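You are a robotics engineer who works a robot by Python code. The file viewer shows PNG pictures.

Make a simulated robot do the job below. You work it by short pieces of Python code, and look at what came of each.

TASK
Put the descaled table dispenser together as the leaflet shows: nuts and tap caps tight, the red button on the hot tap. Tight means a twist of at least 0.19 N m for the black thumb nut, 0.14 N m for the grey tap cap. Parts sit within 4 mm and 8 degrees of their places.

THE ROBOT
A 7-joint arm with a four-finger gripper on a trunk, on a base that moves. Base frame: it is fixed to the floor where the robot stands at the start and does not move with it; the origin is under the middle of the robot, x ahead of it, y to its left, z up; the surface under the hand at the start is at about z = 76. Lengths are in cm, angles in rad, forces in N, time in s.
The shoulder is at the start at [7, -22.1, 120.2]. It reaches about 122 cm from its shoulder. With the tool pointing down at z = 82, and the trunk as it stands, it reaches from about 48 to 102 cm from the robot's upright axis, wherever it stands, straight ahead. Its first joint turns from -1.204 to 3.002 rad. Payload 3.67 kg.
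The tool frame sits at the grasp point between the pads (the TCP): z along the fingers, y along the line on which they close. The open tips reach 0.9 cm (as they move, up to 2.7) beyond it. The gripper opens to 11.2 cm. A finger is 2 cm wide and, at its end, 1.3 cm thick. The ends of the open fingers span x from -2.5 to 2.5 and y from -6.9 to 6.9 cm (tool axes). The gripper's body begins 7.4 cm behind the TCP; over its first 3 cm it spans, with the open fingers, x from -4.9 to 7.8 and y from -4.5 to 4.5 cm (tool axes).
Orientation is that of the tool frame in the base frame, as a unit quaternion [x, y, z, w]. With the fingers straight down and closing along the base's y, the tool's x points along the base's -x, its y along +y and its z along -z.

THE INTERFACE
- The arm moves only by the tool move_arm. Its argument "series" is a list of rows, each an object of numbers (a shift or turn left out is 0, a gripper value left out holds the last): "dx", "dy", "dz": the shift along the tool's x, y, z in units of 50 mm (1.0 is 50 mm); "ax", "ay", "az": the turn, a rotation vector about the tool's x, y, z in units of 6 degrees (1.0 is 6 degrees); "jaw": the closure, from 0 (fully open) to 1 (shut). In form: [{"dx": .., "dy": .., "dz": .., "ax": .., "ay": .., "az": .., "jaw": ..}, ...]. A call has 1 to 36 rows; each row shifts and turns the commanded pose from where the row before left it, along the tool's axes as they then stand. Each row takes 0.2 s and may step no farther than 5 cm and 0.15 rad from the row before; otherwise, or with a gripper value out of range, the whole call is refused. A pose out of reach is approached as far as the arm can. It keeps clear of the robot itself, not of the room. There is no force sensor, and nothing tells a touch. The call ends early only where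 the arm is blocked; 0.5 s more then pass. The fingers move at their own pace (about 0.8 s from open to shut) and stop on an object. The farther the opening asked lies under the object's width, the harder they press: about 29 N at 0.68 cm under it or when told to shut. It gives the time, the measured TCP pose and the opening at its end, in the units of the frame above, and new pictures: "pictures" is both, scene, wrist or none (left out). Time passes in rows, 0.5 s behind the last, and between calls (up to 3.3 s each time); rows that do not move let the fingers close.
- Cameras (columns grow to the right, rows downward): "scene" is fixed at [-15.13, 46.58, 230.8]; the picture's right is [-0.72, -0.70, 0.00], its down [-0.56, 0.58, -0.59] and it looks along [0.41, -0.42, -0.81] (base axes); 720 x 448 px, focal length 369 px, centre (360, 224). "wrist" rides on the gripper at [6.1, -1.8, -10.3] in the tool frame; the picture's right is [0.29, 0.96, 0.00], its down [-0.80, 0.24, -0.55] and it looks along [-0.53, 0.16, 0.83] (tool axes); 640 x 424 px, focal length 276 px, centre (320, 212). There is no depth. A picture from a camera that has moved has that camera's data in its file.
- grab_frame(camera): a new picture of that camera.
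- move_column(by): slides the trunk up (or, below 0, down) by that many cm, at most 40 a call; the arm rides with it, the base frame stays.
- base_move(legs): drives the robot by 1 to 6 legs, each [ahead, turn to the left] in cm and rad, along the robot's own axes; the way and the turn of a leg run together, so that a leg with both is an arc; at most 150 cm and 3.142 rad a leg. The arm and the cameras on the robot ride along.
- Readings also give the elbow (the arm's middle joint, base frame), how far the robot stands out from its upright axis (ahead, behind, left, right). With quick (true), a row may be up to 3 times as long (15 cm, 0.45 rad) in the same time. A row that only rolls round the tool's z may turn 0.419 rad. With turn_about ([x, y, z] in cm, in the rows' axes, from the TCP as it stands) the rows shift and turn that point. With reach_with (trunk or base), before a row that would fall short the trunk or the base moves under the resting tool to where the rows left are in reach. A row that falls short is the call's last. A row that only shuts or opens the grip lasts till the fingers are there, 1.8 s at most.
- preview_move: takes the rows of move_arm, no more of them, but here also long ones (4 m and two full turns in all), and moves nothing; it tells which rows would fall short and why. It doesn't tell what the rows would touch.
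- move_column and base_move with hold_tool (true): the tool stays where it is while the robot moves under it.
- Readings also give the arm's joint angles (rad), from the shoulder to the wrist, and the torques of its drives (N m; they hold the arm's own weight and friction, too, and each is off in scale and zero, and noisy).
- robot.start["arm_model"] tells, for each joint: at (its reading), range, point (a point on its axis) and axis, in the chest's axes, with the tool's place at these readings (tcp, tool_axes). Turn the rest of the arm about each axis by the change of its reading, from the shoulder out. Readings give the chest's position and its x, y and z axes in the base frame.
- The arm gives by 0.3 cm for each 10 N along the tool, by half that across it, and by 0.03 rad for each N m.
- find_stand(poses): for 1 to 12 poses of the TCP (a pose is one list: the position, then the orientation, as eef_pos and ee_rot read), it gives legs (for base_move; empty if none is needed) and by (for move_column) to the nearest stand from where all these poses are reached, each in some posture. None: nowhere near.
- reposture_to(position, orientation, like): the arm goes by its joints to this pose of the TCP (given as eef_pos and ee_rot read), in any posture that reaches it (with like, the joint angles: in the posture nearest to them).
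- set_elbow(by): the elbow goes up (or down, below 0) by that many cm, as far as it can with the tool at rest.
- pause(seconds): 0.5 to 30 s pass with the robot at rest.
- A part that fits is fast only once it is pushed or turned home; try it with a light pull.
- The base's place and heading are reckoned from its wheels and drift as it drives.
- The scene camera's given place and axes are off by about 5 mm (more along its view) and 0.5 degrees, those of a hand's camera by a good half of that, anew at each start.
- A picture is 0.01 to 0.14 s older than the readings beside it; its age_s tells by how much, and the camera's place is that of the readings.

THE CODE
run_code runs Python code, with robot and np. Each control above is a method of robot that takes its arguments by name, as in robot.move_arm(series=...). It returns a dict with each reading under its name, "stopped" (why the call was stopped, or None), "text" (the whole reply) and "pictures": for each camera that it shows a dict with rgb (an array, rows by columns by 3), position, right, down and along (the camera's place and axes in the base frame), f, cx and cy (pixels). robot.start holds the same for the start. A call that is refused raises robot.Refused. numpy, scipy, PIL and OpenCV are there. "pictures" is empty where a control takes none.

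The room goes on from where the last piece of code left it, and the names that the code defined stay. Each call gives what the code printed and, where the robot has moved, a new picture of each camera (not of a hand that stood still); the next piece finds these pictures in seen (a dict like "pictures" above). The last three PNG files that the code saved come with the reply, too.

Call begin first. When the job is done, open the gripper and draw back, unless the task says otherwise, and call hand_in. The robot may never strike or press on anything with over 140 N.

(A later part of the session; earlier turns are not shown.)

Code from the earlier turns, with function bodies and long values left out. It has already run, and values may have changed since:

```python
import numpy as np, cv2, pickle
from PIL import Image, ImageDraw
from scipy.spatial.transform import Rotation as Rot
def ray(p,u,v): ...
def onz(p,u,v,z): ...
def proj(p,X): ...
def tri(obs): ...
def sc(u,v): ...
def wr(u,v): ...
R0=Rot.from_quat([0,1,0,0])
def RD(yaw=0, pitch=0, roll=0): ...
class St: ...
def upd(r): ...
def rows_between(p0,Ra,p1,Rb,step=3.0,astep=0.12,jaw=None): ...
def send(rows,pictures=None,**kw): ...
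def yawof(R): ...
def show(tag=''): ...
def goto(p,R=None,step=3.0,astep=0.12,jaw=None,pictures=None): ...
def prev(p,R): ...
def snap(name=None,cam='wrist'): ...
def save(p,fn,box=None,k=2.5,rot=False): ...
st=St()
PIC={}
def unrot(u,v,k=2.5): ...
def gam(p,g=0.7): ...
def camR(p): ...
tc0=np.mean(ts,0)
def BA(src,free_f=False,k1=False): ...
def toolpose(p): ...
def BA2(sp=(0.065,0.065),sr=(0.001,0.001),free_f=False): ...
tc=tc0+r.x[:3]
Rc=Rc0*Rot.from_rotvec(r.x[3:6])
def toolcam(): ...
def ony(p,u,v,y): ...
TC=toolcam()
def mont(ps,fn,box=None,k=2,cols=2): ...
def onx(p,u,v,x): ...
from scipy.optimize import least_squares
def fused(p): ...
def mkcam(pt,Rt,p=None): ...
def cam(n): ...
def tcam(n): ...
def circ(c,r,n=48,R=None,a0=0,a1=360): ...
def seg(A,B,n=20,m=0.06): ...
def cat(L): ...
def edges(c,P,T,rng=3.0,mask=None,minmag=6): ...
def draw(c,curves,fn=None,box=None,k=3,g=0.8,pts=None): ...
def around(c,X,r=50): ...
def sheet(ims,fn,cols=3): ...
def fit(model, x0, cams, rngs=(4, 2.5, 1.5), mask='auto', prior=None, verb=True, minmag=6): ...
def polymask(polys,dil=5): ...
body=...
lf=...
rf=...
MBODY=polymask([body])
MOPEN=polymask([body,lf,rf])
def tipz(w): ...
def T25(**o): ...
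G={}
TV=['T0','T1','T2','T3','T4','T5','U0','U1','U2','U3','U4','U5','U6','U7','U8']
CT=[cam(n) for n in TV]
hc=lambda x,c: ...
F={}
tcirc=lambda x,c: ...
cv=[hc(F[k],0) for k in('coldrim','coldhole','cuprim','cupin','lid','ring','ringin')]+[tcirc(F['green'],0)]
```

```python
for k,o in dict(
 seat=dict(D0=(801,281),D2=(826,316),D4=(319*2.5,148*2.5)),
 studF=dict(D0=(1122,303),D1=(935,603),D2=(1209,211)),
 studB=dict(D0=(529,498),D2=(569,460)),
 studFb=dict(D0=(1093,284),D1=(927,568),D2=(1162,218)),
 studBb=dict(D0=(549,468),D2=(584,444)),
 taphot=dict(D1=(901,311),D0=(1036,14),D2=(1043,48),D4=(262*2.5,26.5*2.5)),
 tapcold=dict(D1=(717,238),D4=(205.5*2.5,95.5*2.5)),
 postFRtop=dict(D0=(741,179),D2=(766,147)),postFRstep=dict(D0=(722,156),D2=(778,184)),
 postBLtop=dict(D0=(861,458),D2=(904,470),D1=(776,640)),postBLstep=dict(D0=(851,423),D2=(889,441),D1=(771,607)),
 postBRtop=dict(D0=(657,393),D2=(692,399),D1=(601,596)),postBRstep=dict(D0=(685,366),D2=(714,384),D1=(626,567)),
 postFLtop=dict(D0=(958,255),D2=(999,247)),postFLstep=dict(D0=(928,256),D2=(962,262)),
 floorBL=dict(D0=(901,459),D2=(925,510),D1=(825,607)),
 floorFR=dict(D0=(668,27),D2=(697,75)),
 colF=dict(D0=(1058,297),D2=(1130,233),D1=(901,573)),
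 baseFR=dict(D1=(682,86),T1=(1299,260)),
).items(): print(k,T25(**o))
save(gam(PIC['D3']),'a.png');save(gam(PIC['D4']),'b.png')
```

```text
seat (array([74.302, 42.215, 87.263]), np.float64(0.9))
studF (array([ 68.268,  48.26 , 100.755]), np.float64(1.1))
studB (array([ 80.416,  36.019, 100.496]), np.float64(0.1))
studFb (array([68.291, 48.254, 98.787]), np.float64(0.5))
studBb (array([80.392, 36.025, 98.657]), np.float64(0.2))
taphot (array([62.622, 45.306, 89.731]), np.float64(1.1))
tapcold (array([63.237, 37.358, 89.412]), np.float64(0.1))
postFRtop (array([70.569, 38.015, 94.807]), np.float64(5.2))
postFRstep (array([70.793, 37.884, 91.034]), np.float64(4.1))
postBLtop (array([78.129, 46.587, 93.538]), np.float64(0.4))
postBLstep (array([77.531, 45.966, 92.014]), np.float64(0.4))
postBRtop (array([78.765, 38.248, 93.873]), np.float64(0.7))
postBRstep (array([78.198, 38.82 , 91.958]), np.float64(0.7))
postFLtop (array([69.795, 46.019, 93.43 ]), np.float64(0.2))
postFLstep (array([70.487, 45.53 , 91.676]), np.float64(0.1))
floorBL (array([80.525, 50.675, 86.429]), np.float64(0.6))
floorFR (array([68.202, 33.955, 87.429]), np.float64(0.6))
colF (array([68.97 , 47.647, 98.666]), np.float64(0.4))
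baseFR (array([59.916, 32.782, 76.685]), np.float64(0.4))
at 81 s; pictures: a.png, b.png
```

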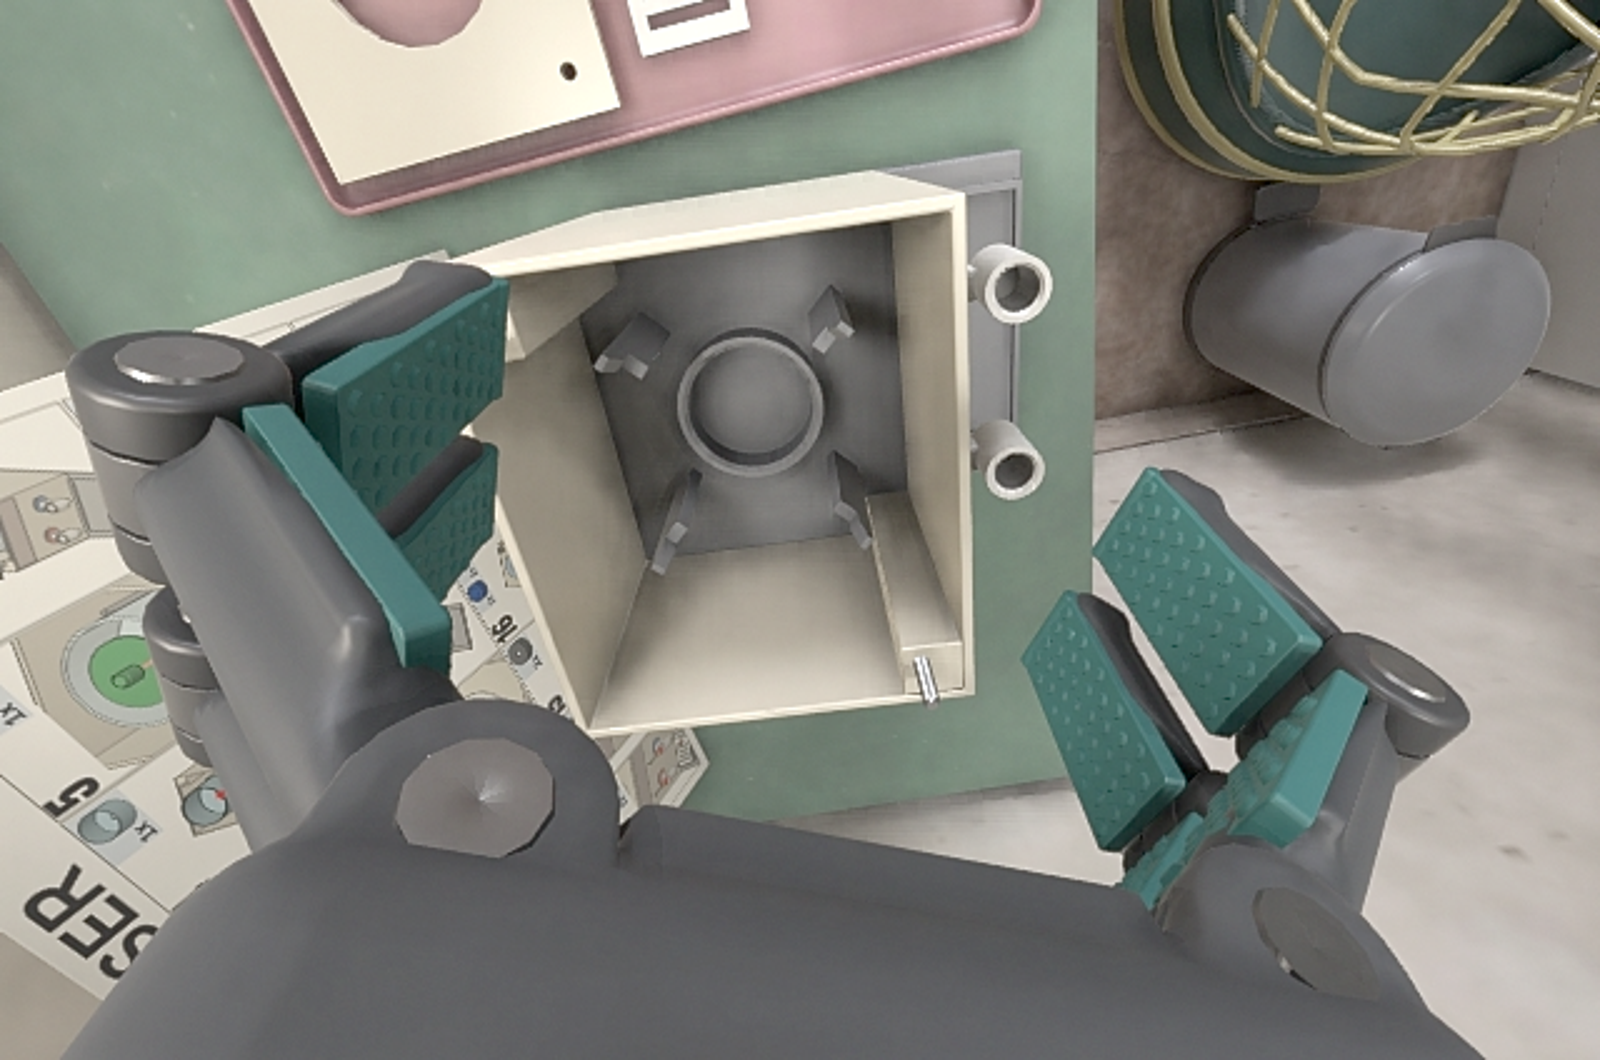

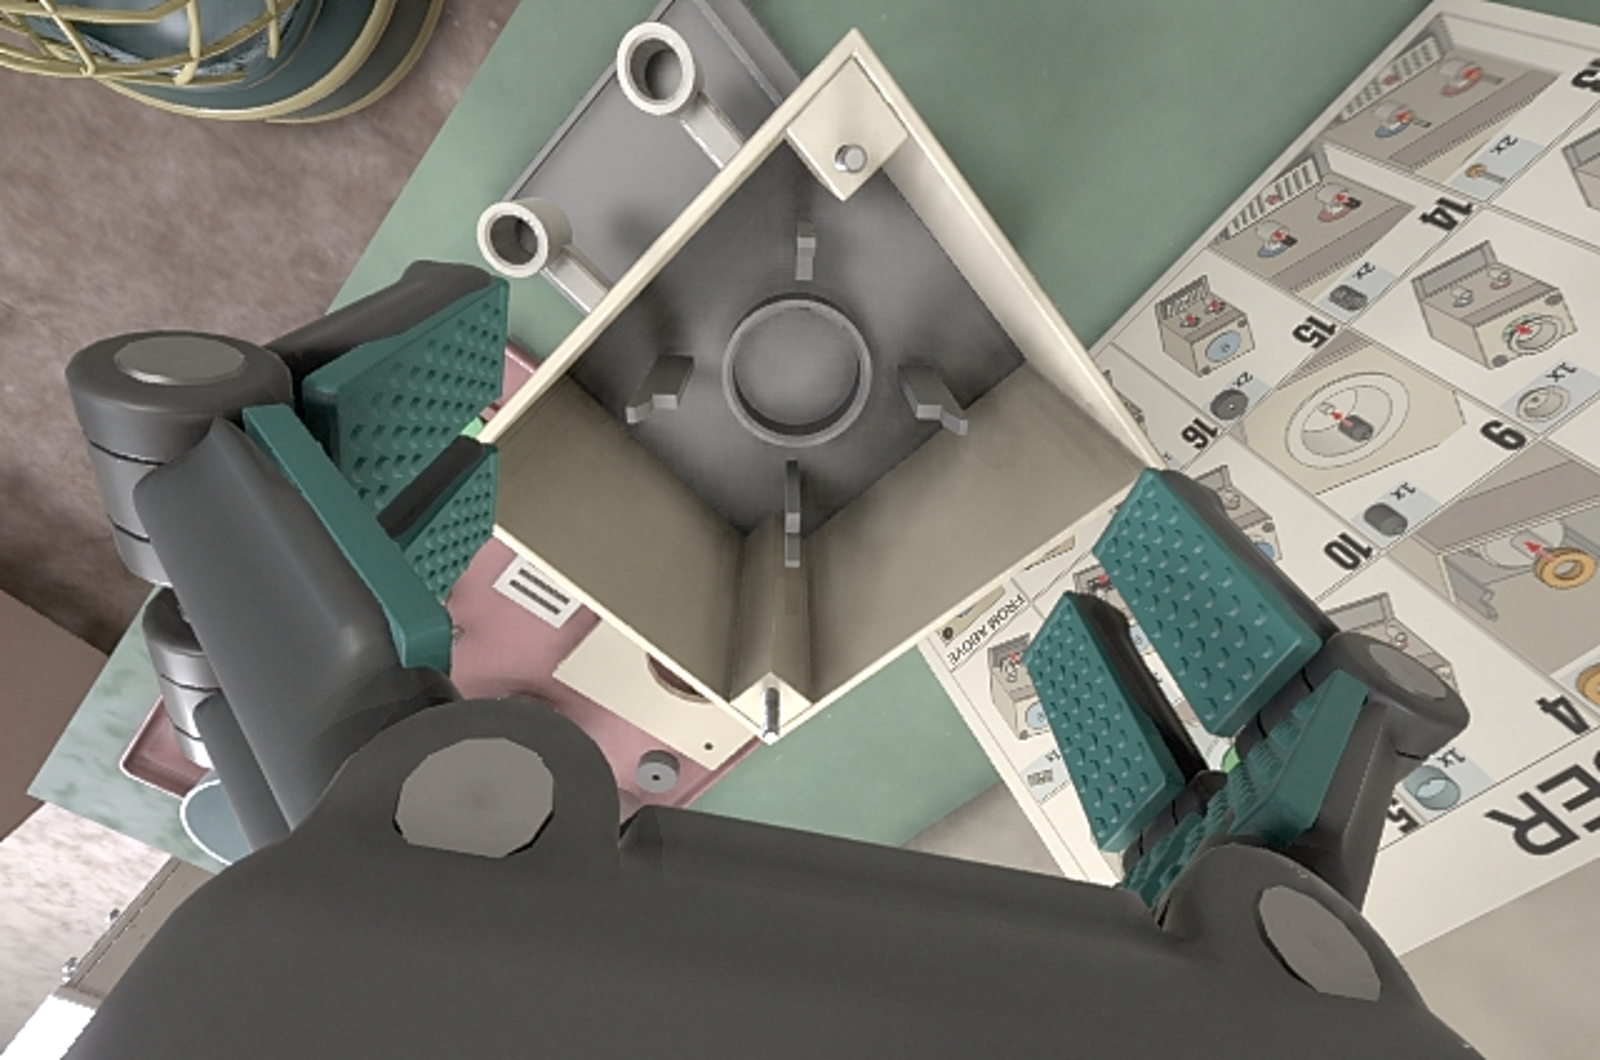

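```python
CD=[cam(n) for n in('D0','D1','D2','D3','D4')]
def B2W(b,P):  # b=(x,y,yaw)
    P=np.atleast_2d(np.array(P,float));c,s_=np.cos(b[2]),np.sin(b[2])
    o=np.stack([b[0]+c*P[:,0]-s_*P[:,1],b[1]+s_*P[:,0]+c*P[:,1],P[:,2]],1)
    return o[0] if len(o)==1 else o
def rect(b,hx,hy,z,n=25,cx=0,cy=0):
    C=B2W(b,[[cx-hx,cy-hy,z],[cx+hx,cy-hy,z],[cx+hx,cy+hy,z],[cx-hx,cy+hy,z]])
    return cat([seg(C[i],C[(i+1)%4],n) for i in range(4)])
x=fit(lambda x,c: rect(x[:3],x[3],x[4],x[5]),[74.3,42.25,0.07,7.35,8.3,98.7],CD);F['rim']=x
F['seato']=fit(hc,[74.3,42.2,87.3,3.0],CD);F['seati']=fit(hc,[74.3,42.2,87.3,2.6],CD,rngs=(2,1.5))
F['taph']=fit(hc,[62.62,45.3,89.6,1.3],CD);F['tapc']=fit(hc,[63.2,37.35,89.6,1.3],CD)
F['taphi']=fit(hc,[62.62,45.3,89.6,.9],CD,rngs=(2,1.5));F['tapci']=fit(hc,[63.2,37.35,89.6,.9],CD,rngs=(2,1.5))
cv=[rect(x[:3],*x[3:6])]+[hc(F[k],0) for k in('seato','seati','taph','tapc','taphi','tapci')]
draw(CD[3],cv,'a.png',box=(170,0,490,320),k=4);draw(CD[4],cv,'b.png',box=(170,0,490,320),k=4);draw(CD[1],cv,'c.png',box=(170,0,490,320),k=4);
```

```text
fit [74.314 42.35   0.074  7.439  8.254 98.623] n 429 med 0.21 inl 0.80
fit [74.158 42.08  87.681  3.048] n 298 med 0.51 inl 0.64
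fit [74.343 42.173 86.544  2.766] n 289 med 0.39 inl 0.75
fit [62.657 45.31  89.752  1.287] n 269 med 0.19 inl 0.80
fit [63.233 37.366 89.687  1.301] n 172 med 0.24 inl 0.83
fit [62.642 45.304 89.54   0.884] n 270 med 0.18 inl 0.77
fit [63.247 37.364 89.515  0.882] n 180 med 0.24 inl 0.95
at 81 s; pictures: a.png, b.png, c.png
```

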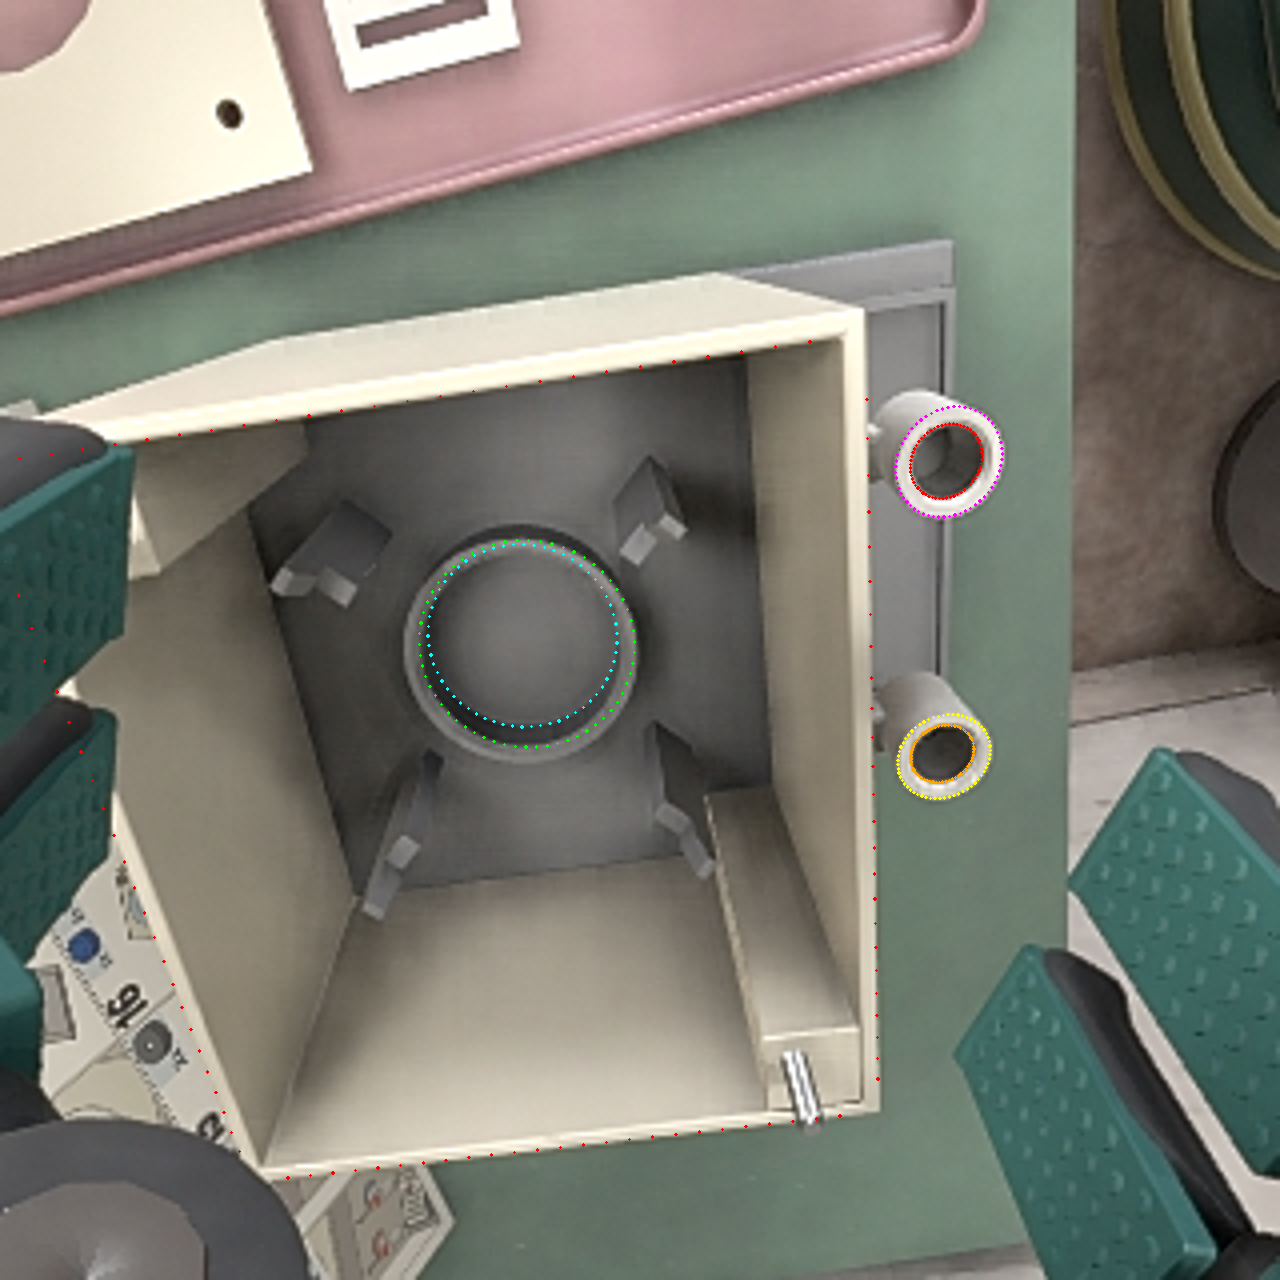

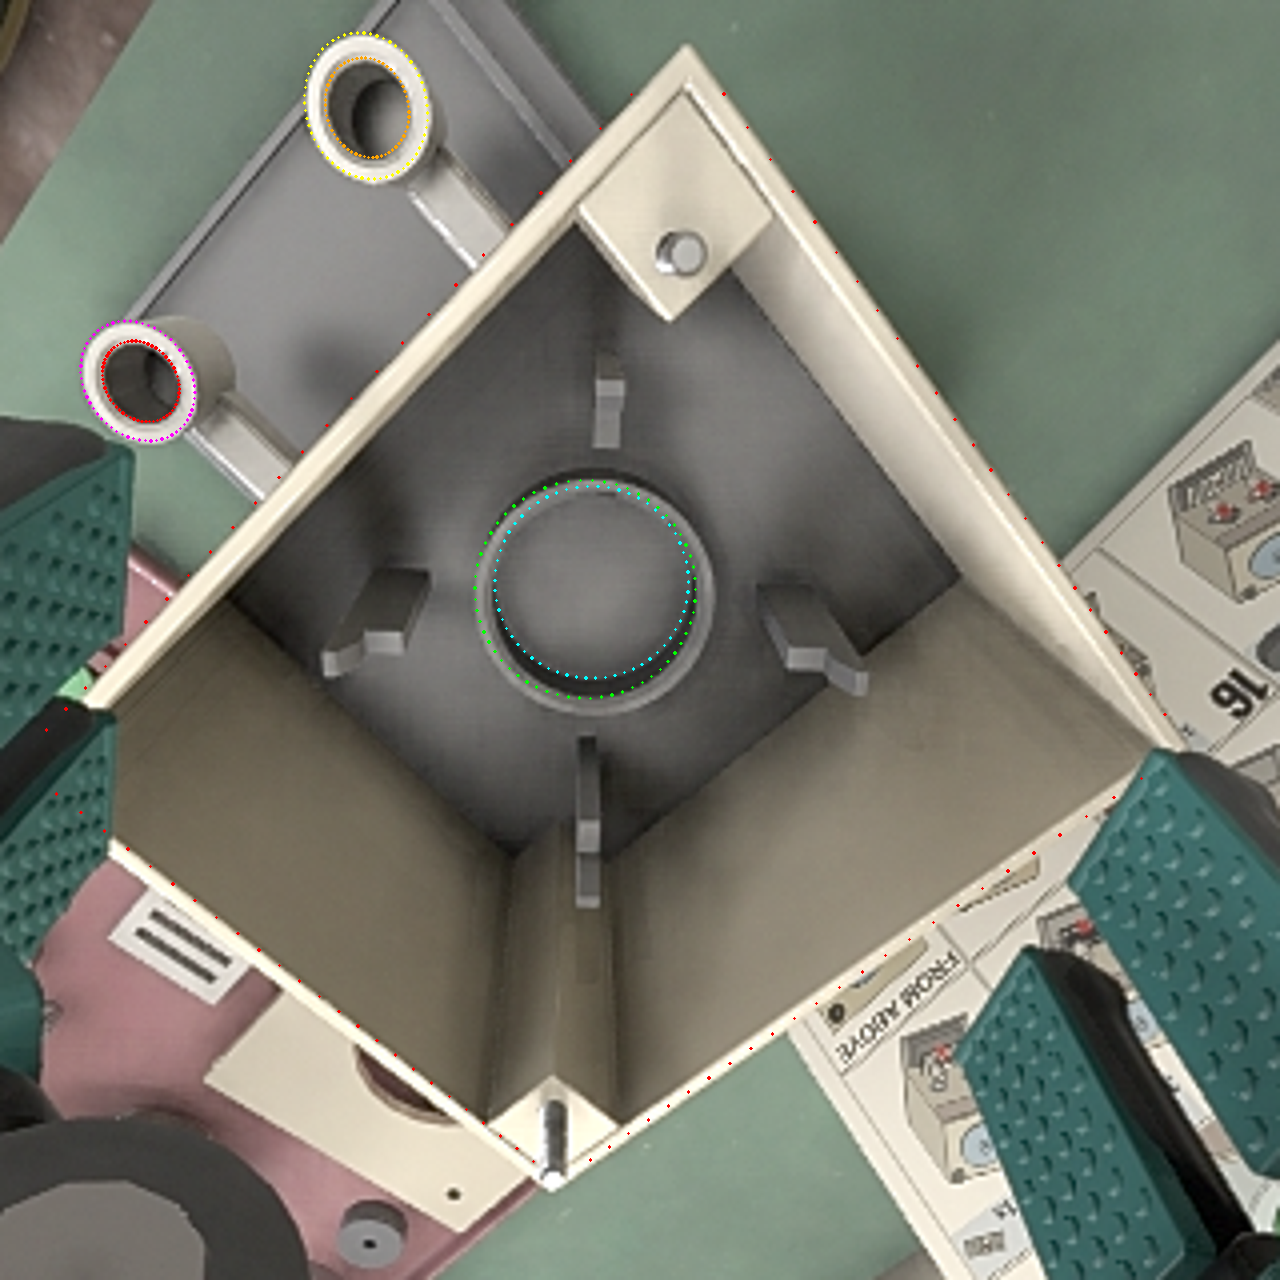

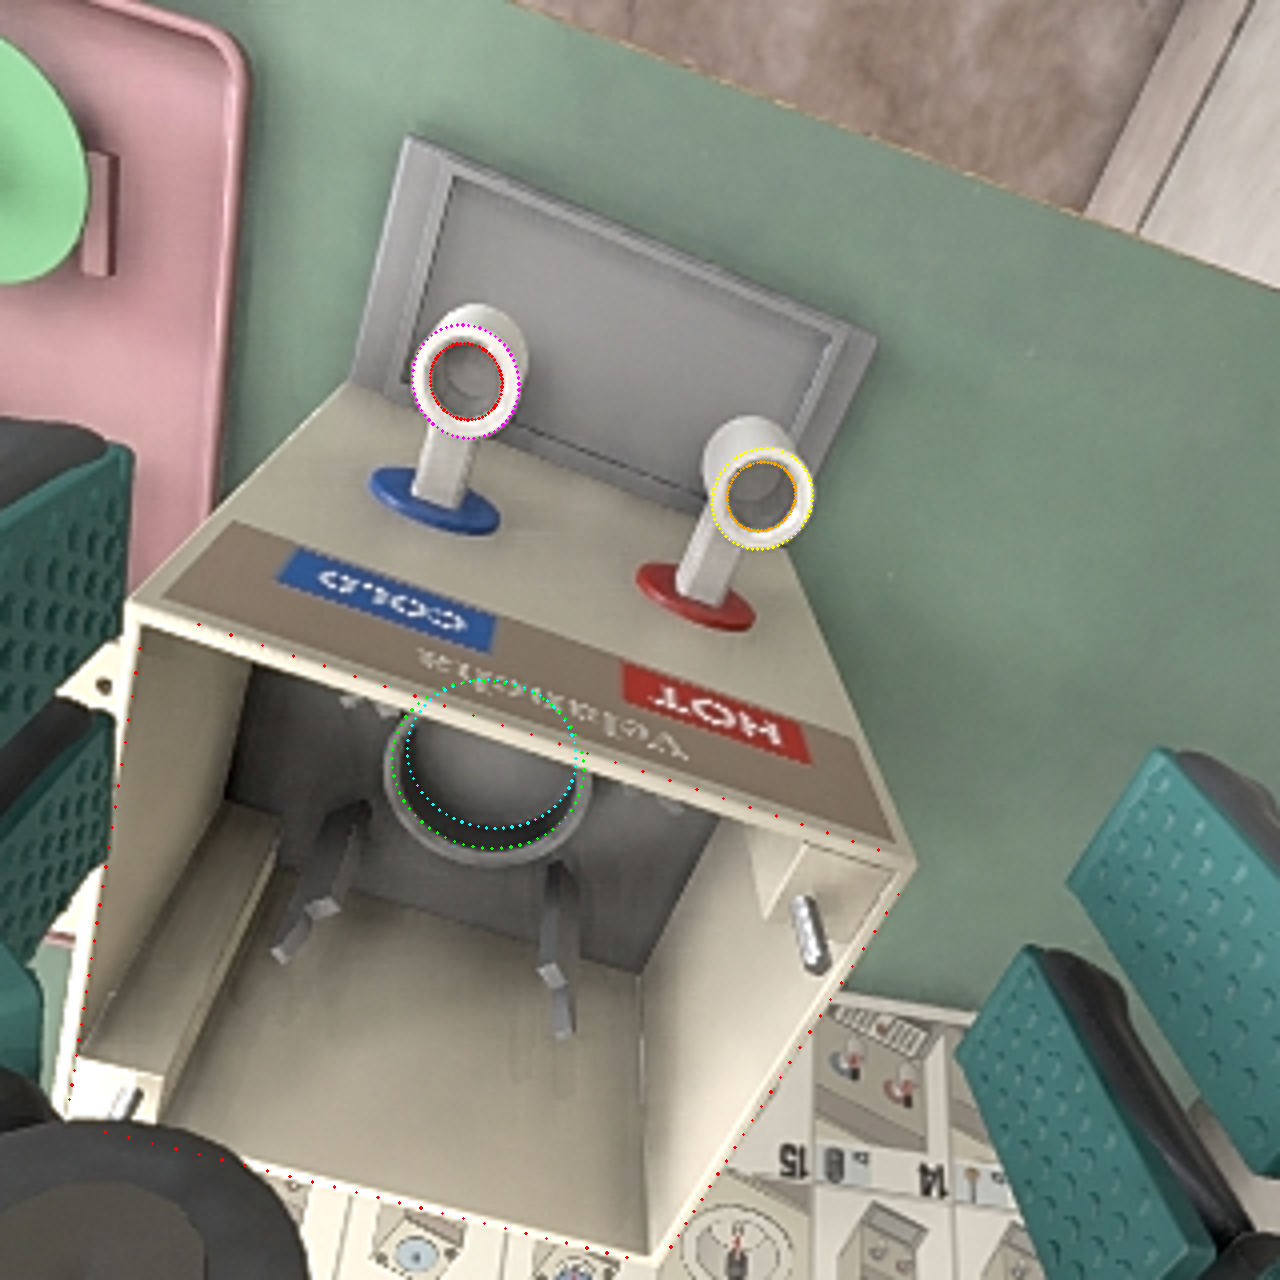

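```python
BOX=np.array([74.33,42.17,np.radians(4.25)])
# tray landmarks for camera pose tracking
F['grid']=fit(lambda x,c: rect(x[:3],x[3],x[4],x[5]),[77.05,21.17,0.157,2.68,6.09,77.25],CT)
F['plate']=fit(lambda x,c: rect(x[:3],x[3],x[4],x[5]),[88.85,22.55,0.165,7.5,8.5,78.35],CT)
def track(p,PT,rngs=(4,2.5,1.5),mask=None,verb=False,store=True,sp=0.05,sr=0.001):
    if isinstance(p,str): p=PIC[p]
    p0,Rr=fused(p);P,T=PT;x=np.zeros(6)
    if mask is None: mask=MOPEN if p['w']>11 else MBODY
    mk=lambda x: mkcam(p0+x[:3],Rot.from_rotvec(x[3:])*Rr,p)
    for rng in rngs:
        e=edges(mk(x),P,T,rng,mask)
        f=lambda x: np.r_[((proj(mk(x),P)-e[0])*e[1]).sum(1)[e[2]],x[:3]/sp*0.6,x[3:]/sr*0.6]
        r=least_squares(f,x,loss='cauchy',f_scale=0.7);x=r.x
    if verb: print('track d',x[:3],x[3:]*1000,'n',e[2].sum(),'med %.2f'%np.median(np.abs(r.fun[:-6])))
    R=Rot.from_rotvec(x[3:])*Rr
    if store: p['fit']=(p0+x[:3],R.as_quat())
    return p0+x[:3],R
TRAY=cat([hc(F[k],0) for k in('cuprim','cupin','lid','coldhole')]+[tcirc(F['green'],0),rect(F['grid'][:3],*F['grid'][3:]),rect(F['plate'][:3],*F['plate'][3:])])
def raw(d,rv=(0,0,0),n=1):
    dl=st.R.inv().apply(d)/5/n;a=np.degrees(st.R.inv().apply(rv))/6/n
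    return send([dict(dx=float(dl[0]),dy=float(dl[1]),dz=float(dl[2]),ax=float(a[0]),ay=float(a[1]),az=float(a[2]))]*n)
acc=np.zeros(3);base=np.array([76,12,98.])
for d in [(0,0,0),(.1,0,0),(.1,0,0),(.1,0,0),(-.1,0,0),(-.1,0,0),(-.1,0,0),(0,.1,0),(0,.1,0),(0,.1,0),(0,-.1,0),(0,-.1,0),(0,-.1,0),(0,0,-.1),(0,0,-.1),(0,0,-.1),(0,0,-2),(0,0,2.3),(0,0,0),(0,0,0)]:
    raw(d);acc+=d;p=snap();pt,Rt=track(p,TRAY)
    print(acc,'read',st.p-base-acc,(st.R*R0.inv()).as_rotvec()*1000,'cam',pt-base-acc,(Rt*R0.inv()).as_rotvec()*1000,st.r['time'])
```

```text
fit [77.064 21.153  0.152  2.7    6.112 77.294] n 897 med 0.30 inl 0.77
fit [88.859 22.516  0.166  7.523  8.522 78.413] n 586 med 0.36 inl 0.80
[0. 0. 0.] read [ 0.02 -0.11  0.07] [6. 2. 4.] cam [ 0.027 -0.067  0.145] [4.842 4.554 4.743] 80.9
[0.1 0.  0. ] read [0.01 0.11 0.  ] [6. 2. 4.] cam [ 0.037 -0.036  0.111] [4.963 4.973 4.768] 81.6
[0.2 0.  0. ] read [-0.02 -0.15  0.02] [6. 2. 4.] cam [-0.011 -0.122  0.143] [4.749 3.931 4.616] 82.1
[0.3 0.  0. ] read [ 0.03 -0.04  0.02] [6. 2. 4.] cam [ 0.014 -0.111  0.108] [4.921 4.783 4.851] 82.5
[0.2 0.  0. ] read [ 0.12 -0.04  0.06] [6. 2. 2.] cam [ 0.107 -0.102  0.13 ] [4.979 4.627 4.467] 83.1
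[0.1 0.  0. ] read [-0.03 -0.01  0.  ] [6. 2. 2.] cam [ 0.014 -0.063  0.117] [5.009 3.647 4.072] 83.6
[0. 0. 0.] read [0.06 0.01 0.  ] [6. 2. 2.] cam [ 0.103 -0.041  0.126] [4.789 3.809 4.364] 83.9
[0.  0.1 0. ] read [ 0.04 -0.07 -0.02] [6. 2. 2.] cam [ 0.087 -0.129  0.111] [4.944 3.627 4.392] 84.3
[0.  0.2 0. ] read [-0.02 -0.03  0.1 ] [6. 2. 2.] cam [ 0.054 -0.032  0.157] [4.665 4.548 4.563] 84.8
[0.  0.3 0. ] read [0.15 0.03 0.15] [6. 2. 4.] cam [ 0.098 -0.053  0.102] [4.867 4.939 4.799] 85.4
[0.  0.2 0. ] read [ 0.14 -0.13  0.04] [6. 2. 2.] cam [ 0.086 -0.06   0.165] [5.223 4.553 4.319] 85.8
[0.  0.1 0. ] read [ 0.07 -0.02  0.08] [6. 2. 2.] cam [ 0.059 -0.082  0.123] [5.164 4.955 4.488] 86.3
[0. 0. 0.] read [-0.   -0.07  0.1 ] [6. 2. 4.] cam [ 0.054 -0.083  0.141] [5.039 3.984 4.574] 87.0
[ 0.   0.  -0.1] read [-0.09  0.01  0.21] [6. 2. 2.] cam [-0.033 -0.106  0.169] [4.96  3.758 4.51 ] 87.4
[ 0.   0.  -0.2] read [-0.07 -0.05  0.02] [6. 2. 2.] cam [ 0.022 -0.151  0.121] [4.95  4.441 4.476] 88.0
[ 0.   0.  -0.3] read [-0.1  -0.02  0.15] [6. 2. 2.] cam [-0.017 -0.117  0.252] [4.923 4.347 4.575] 88.3
[ 0.   0.  -2.3] read [-0.03 -0.17  0.03] [6. 2. 2.] cam [ 0.081 -0.189  0.063] [4.282 6.35  4.55 ] 89.0
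[0. 0. 0.] read [ 0.16 -0.23  0.13] [6. 2. 4.] cam [ 0.133 -0.186  0.124] [5.139 5.231 4.806] 89.7
[0. 0. 0.] read [-0.04 -0.2   0.1 ] [6. 2. 2.] cam [ 0.043 -0.189  0.125] [5.242 4.517 4.583] 90.2
[0. 0. 0.] read [-0.07 -0.19  0.13] [6. 2. 2.] cam [ 0.009 -0.179  0.145] [5.122 3.919 4.567] 90.4
at 90 s; pictures: scene, wrist
```

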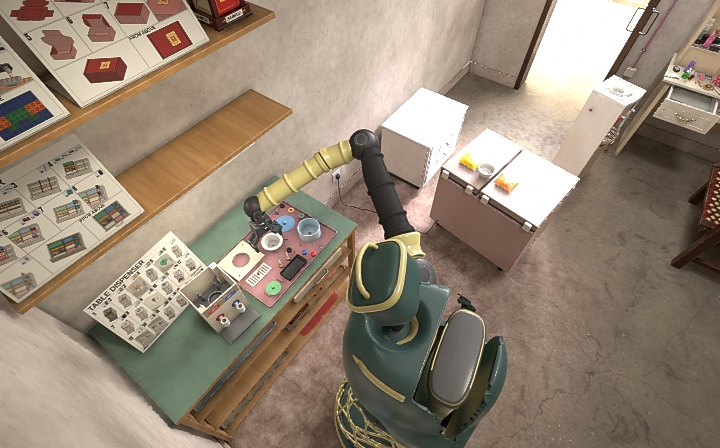

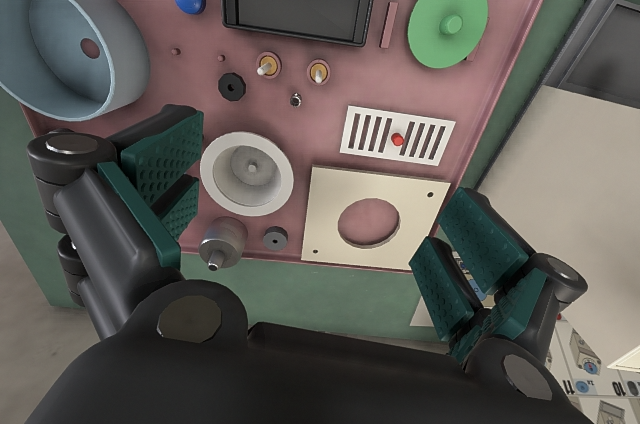

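```python
open('/workdir/runs/start0/h4.py','w').write('''
def est(d=None,gain=0.4):
    # filtered position: last estimate + commanded shift, blended with the reading
    if d is None or np.linalg.norm(d)>3.5: st.pe=st.p.copy()
    else:
        q=st.pe+d; g=gain+min(0.4,np.linalg.norm(d)*0.15); st.pe=q+g*(st.p-q)
def rel(d=(0,0,0),rv=(0,0,0),step=3.0,astep=0.12,jaw=None):
    d=np.array(d,float);r=send(rows_between(np.zeros(3),st.R,d,Rot.from_rotvec(rv)*st.R,step,astep,jaw))
    est(d if np.linalg.norm(rv)<0.05 else None);return r
def go(p,R=None,step=3.0,astep=0.12,jaw=None,settle=0):
    p=np.array(p,float)
    if R is None: R=st.Rw
    st.Rw=R
    r=rel(p-st.pe,(R*st.R.inv()).as_rotvec(),step,astep,jaw)
    if r.get('stopped'): raise RuntimeError('stopped')
    for i in range(settle):
        e=p-st.pe;er=(R*st.R.inv()).as_rotvec()
        if i>0 and np.abs(e).max()<0.05 and np.abs(er).max()<0.0031: break
        rel(e*0.8,er*0.8)
    return r
def jw(w): return float(np.clip(1-w/11.2,0,1))
def grip(w):
    send([dict(jaw=jw(w))]);est(np.zeros(3));return st.w
def sh(tag=''):
    print(tag,'pe',st.pe,'read',st.p,'yaw %.1f'%yawof(st.R),'z',np.round(st.R.apply([0,0,1])[:2],3).tolist(),'w',st.w,'q7 %.2f'%st.q[6],'t',st.r['time'])
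def sil(c,ctr,r,z0,z1,n=10,axis=(0,0,1)):
    # the two outline edges of an upright cylinder as seen from camera c
    ctr=np.array([ctr[0],ctr[1],0.]);v=c['position']-ctr;v[2]=0;D=np.linalg.norm(v);a0=np.arctan2(v[1],v[0]);da=np.arccos(min(1,r/D))
    return cat([seg(ctr+[r*np.cos(a),r*np.sin(a),z0],ctr+[r*np.cos(a),r*np.sin(a),z1],n,0.1) for a in(a0-da,a0+da)])
def arc(c,ctr,r,near=True,n=24,m=8):
    v=c['position']-np.array(ctr);D=np.hypot(v[0],v[1]);a0=np.degrees(np.arctan2(v[1],v[0]));da=np.degrees(np.arccos(min(1,r/D)))
    return circ(ctr,r,n,None,a0-da+m,a0+da-m) if near else circ(ctr,r,n,None,a0+da+m,a0+360-da-m)
''')
exec(open('/workdir/runs/start0/h4.py').read())
est();st.Rw=RD(0)
go([92,4.3,91],RD(4),settle=2);sh();snap('H0')
go([96.8,4.27,89],RD(4),settle=2);sh();snap('H1')
save(gam(PIC['H0']),'a.png');save(gam(PIC['H1']),'b.png')
```

```text
pe [92.008  4.307 91.017] read [92.01  4.31 91.03] yaw 3.7 z [-0.006, -0.004] w 11.19 q7 0.77 t 93.3
 pe [96.805  4.194 88.886] read [96.82  4.07 88.74] yaw 3.9 z [0.0, 0.0] w 11.19 q7 0.67 t 95.3
at 95 s; pictures: scene, wrist, a.png, b.png
```

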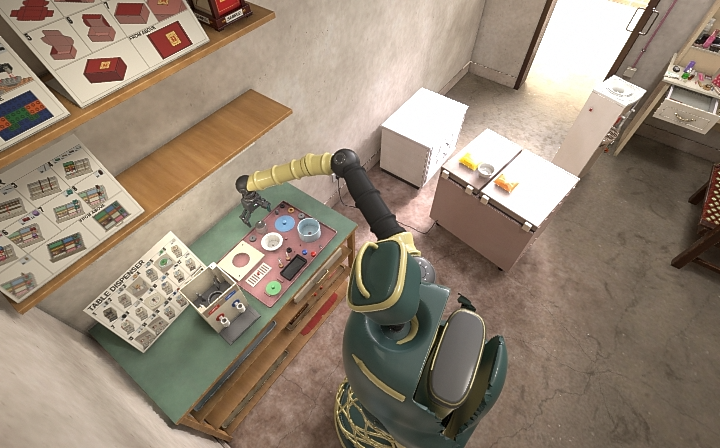

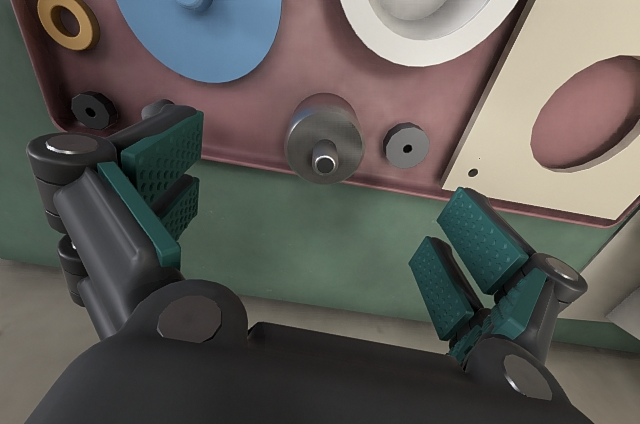

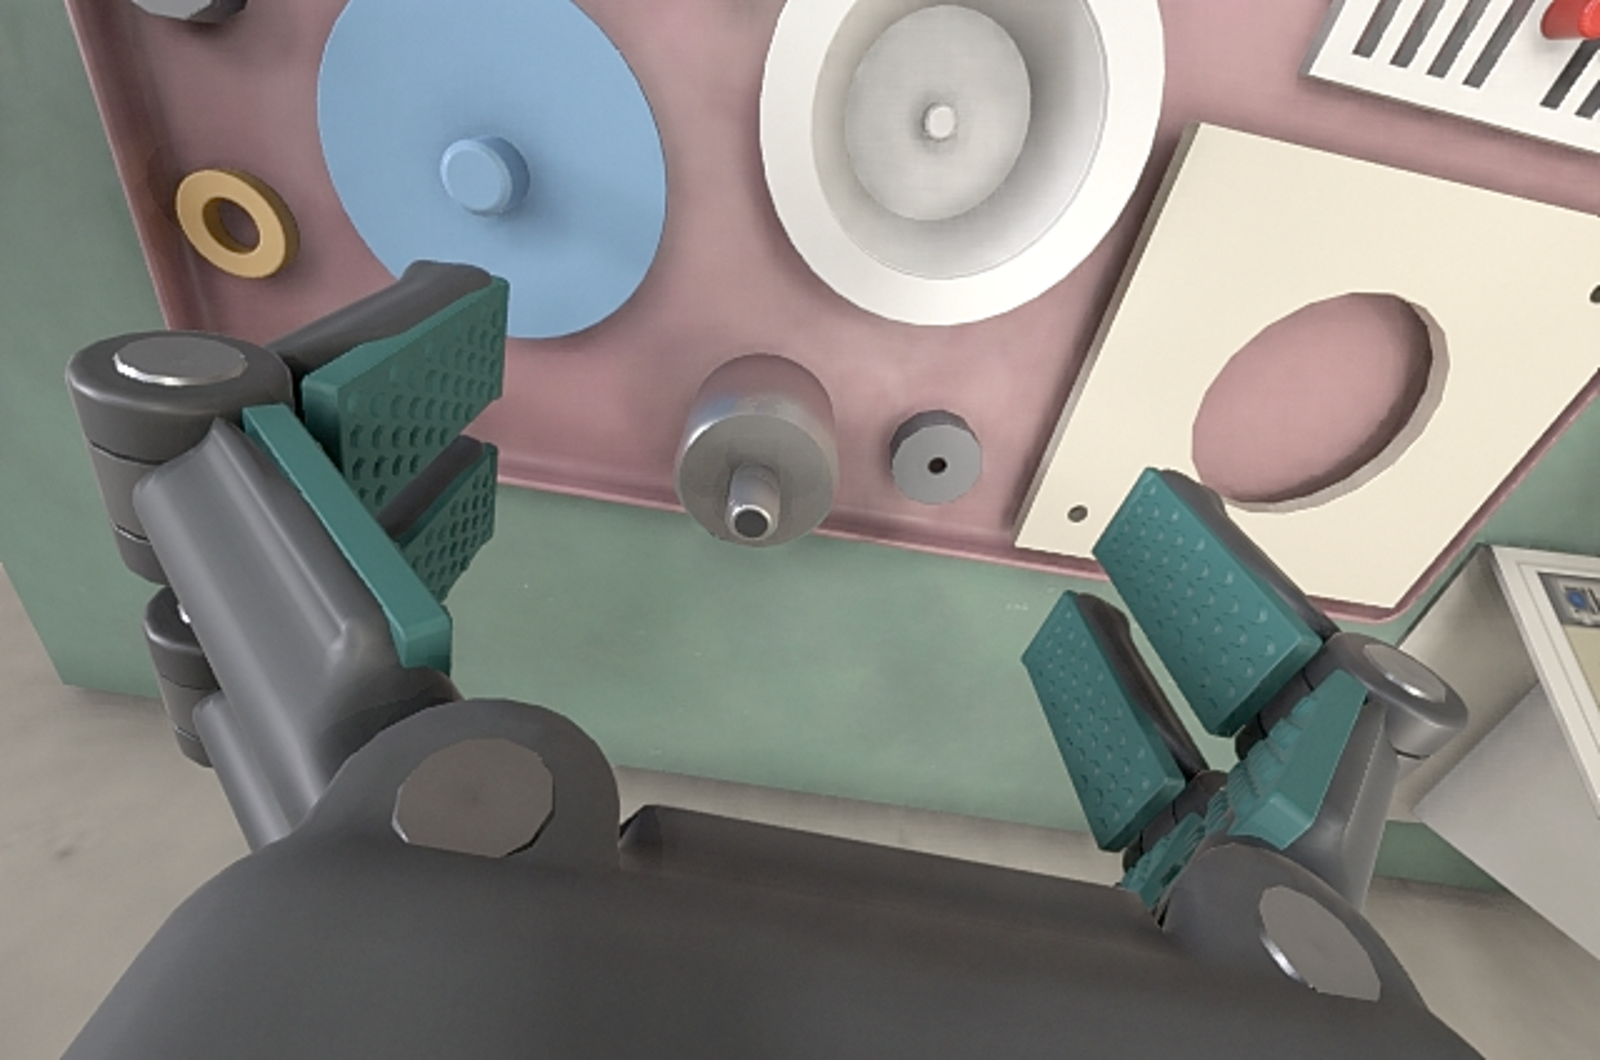

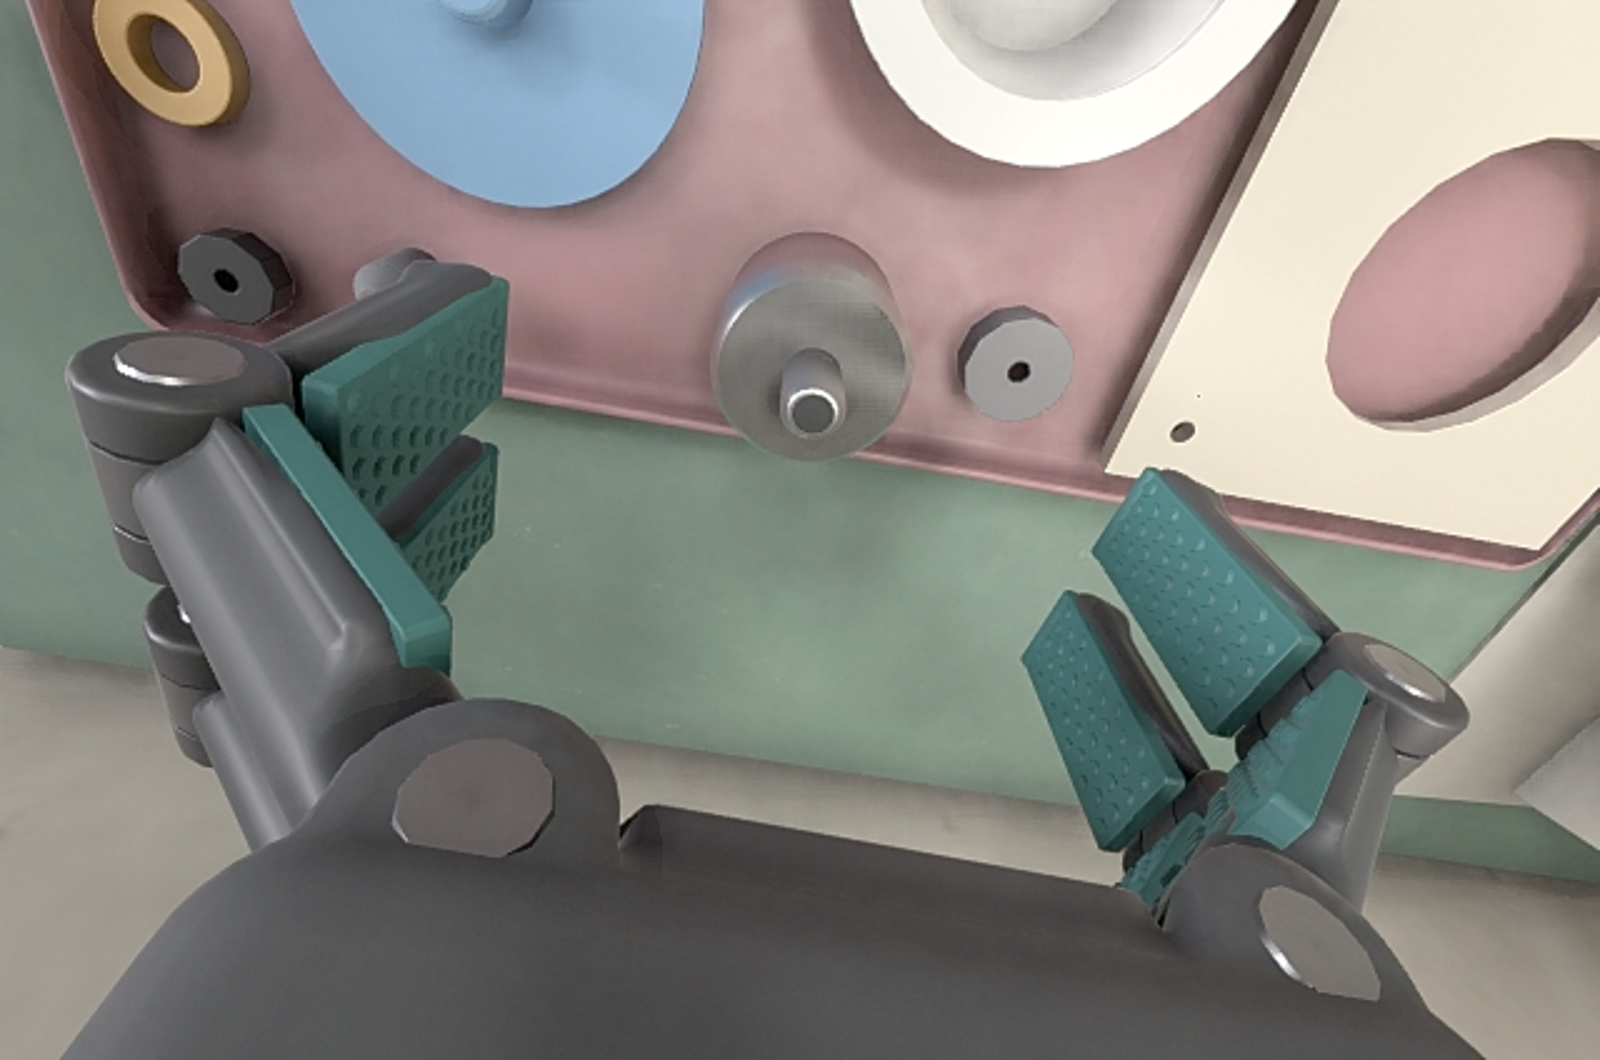

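```python
for n in('H0','H1'): track(n,TRAY,verb=True)
CH=[cam(n) for n in('H0','H1','U7','U6','T5')]
def hot(x,c):
    return cat([circ([x[0],x[1],x[2]],x[3],40),arc(c,[x[0],x[1],x[4]],x[3]),sil(c,x,x[3],x[4],x[2]),circ([x[0],x[1],x[5]],x[6],24)])
F['hot']=x=fit(hot,[96.8,4.27,81.3,2.7,76.6,83.95,0.5],CH)
sheet([draw(c,[hot(x,c)],box=around(c,[96.8,4.27,81],60),k=4) for c in CH],'a.png')
```

```text
track d [-0.046 -0.062  0.029] [ 1.486 -1.85   0.279] n 221 med 0.16
track d [-0.072  0.024  0.108] [ 0.423 -0.763 -1.667] n 113 med 0.17
fit [96.812  4.291 81.325  2.734 76.831 83.991  0.508] n 490 med 0.25 inl 0.81
at 95 s; pictures: a.png
```

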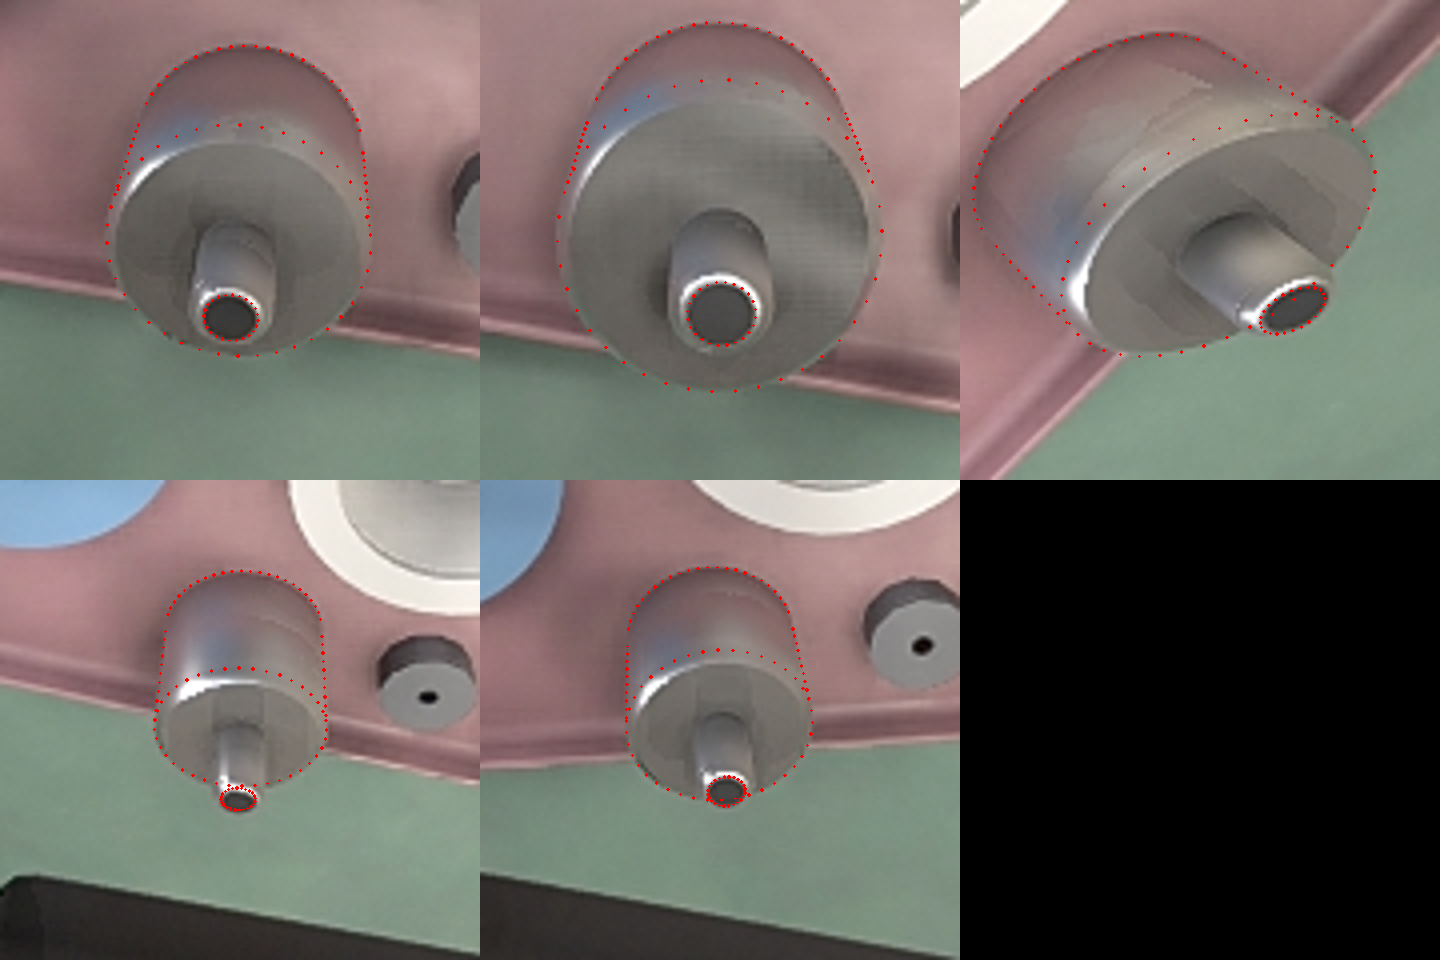

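```python
grip(7.2)
go([96.81,4.29,82.15],RD(4.25),step=2,settle=2);sh()
p=snap('H2');c=cam(p);track(p,TRAY,verb=True);x=fit(hot,F['hot'],[cam(p)],prior=np.array([.2,.2,.01,.01,.01,.01,.01]))
print('tank in tool',cam(p)['Rt'].inv().apply(np.r_[x[:2],84]-cam(p)['pt']))
print(grip(5.7),grip(4.6));sh()
snap('H3')
rel([0,0,3],step=1.5);sh();snap('H4')
save(gam(PIC['H2']),'a.png');save(gam(PIC['H4']),'b.png')
```

```text
pe [96.792  4.307 82.117] read [96.78  4.35 82.06] yaw 4.4 z [0.0, -0.012] w 7.2 q7 0.66 t 98.4
track d [ 0.079 -0.027  0.1  ] [ 0.831 -1.468 -1.211] n 100 med 0.25
fit [96.813  4.294 81.324  2.744 76.834 83.989  0.513] n 105 med 0.18 inl 0.91
tank in tool [ 0.061 -0.062 -1.801]
5.69 5.31
 pe [96.852  4.267 82.222] read [96.9   4.23 82.27] yaw 4.4 z [-0.002, -0.01] w 5.31 q7 0.66 t 99.8
 pe [96.906  4.237 85.084] read [96.92  4.23 85.05] yaw 4.4 z [-0.004, -0.01] w 5.31 q7 0.66 t 100.7
at 101 s; pictures: scene, wrist, a.png, b.png
```

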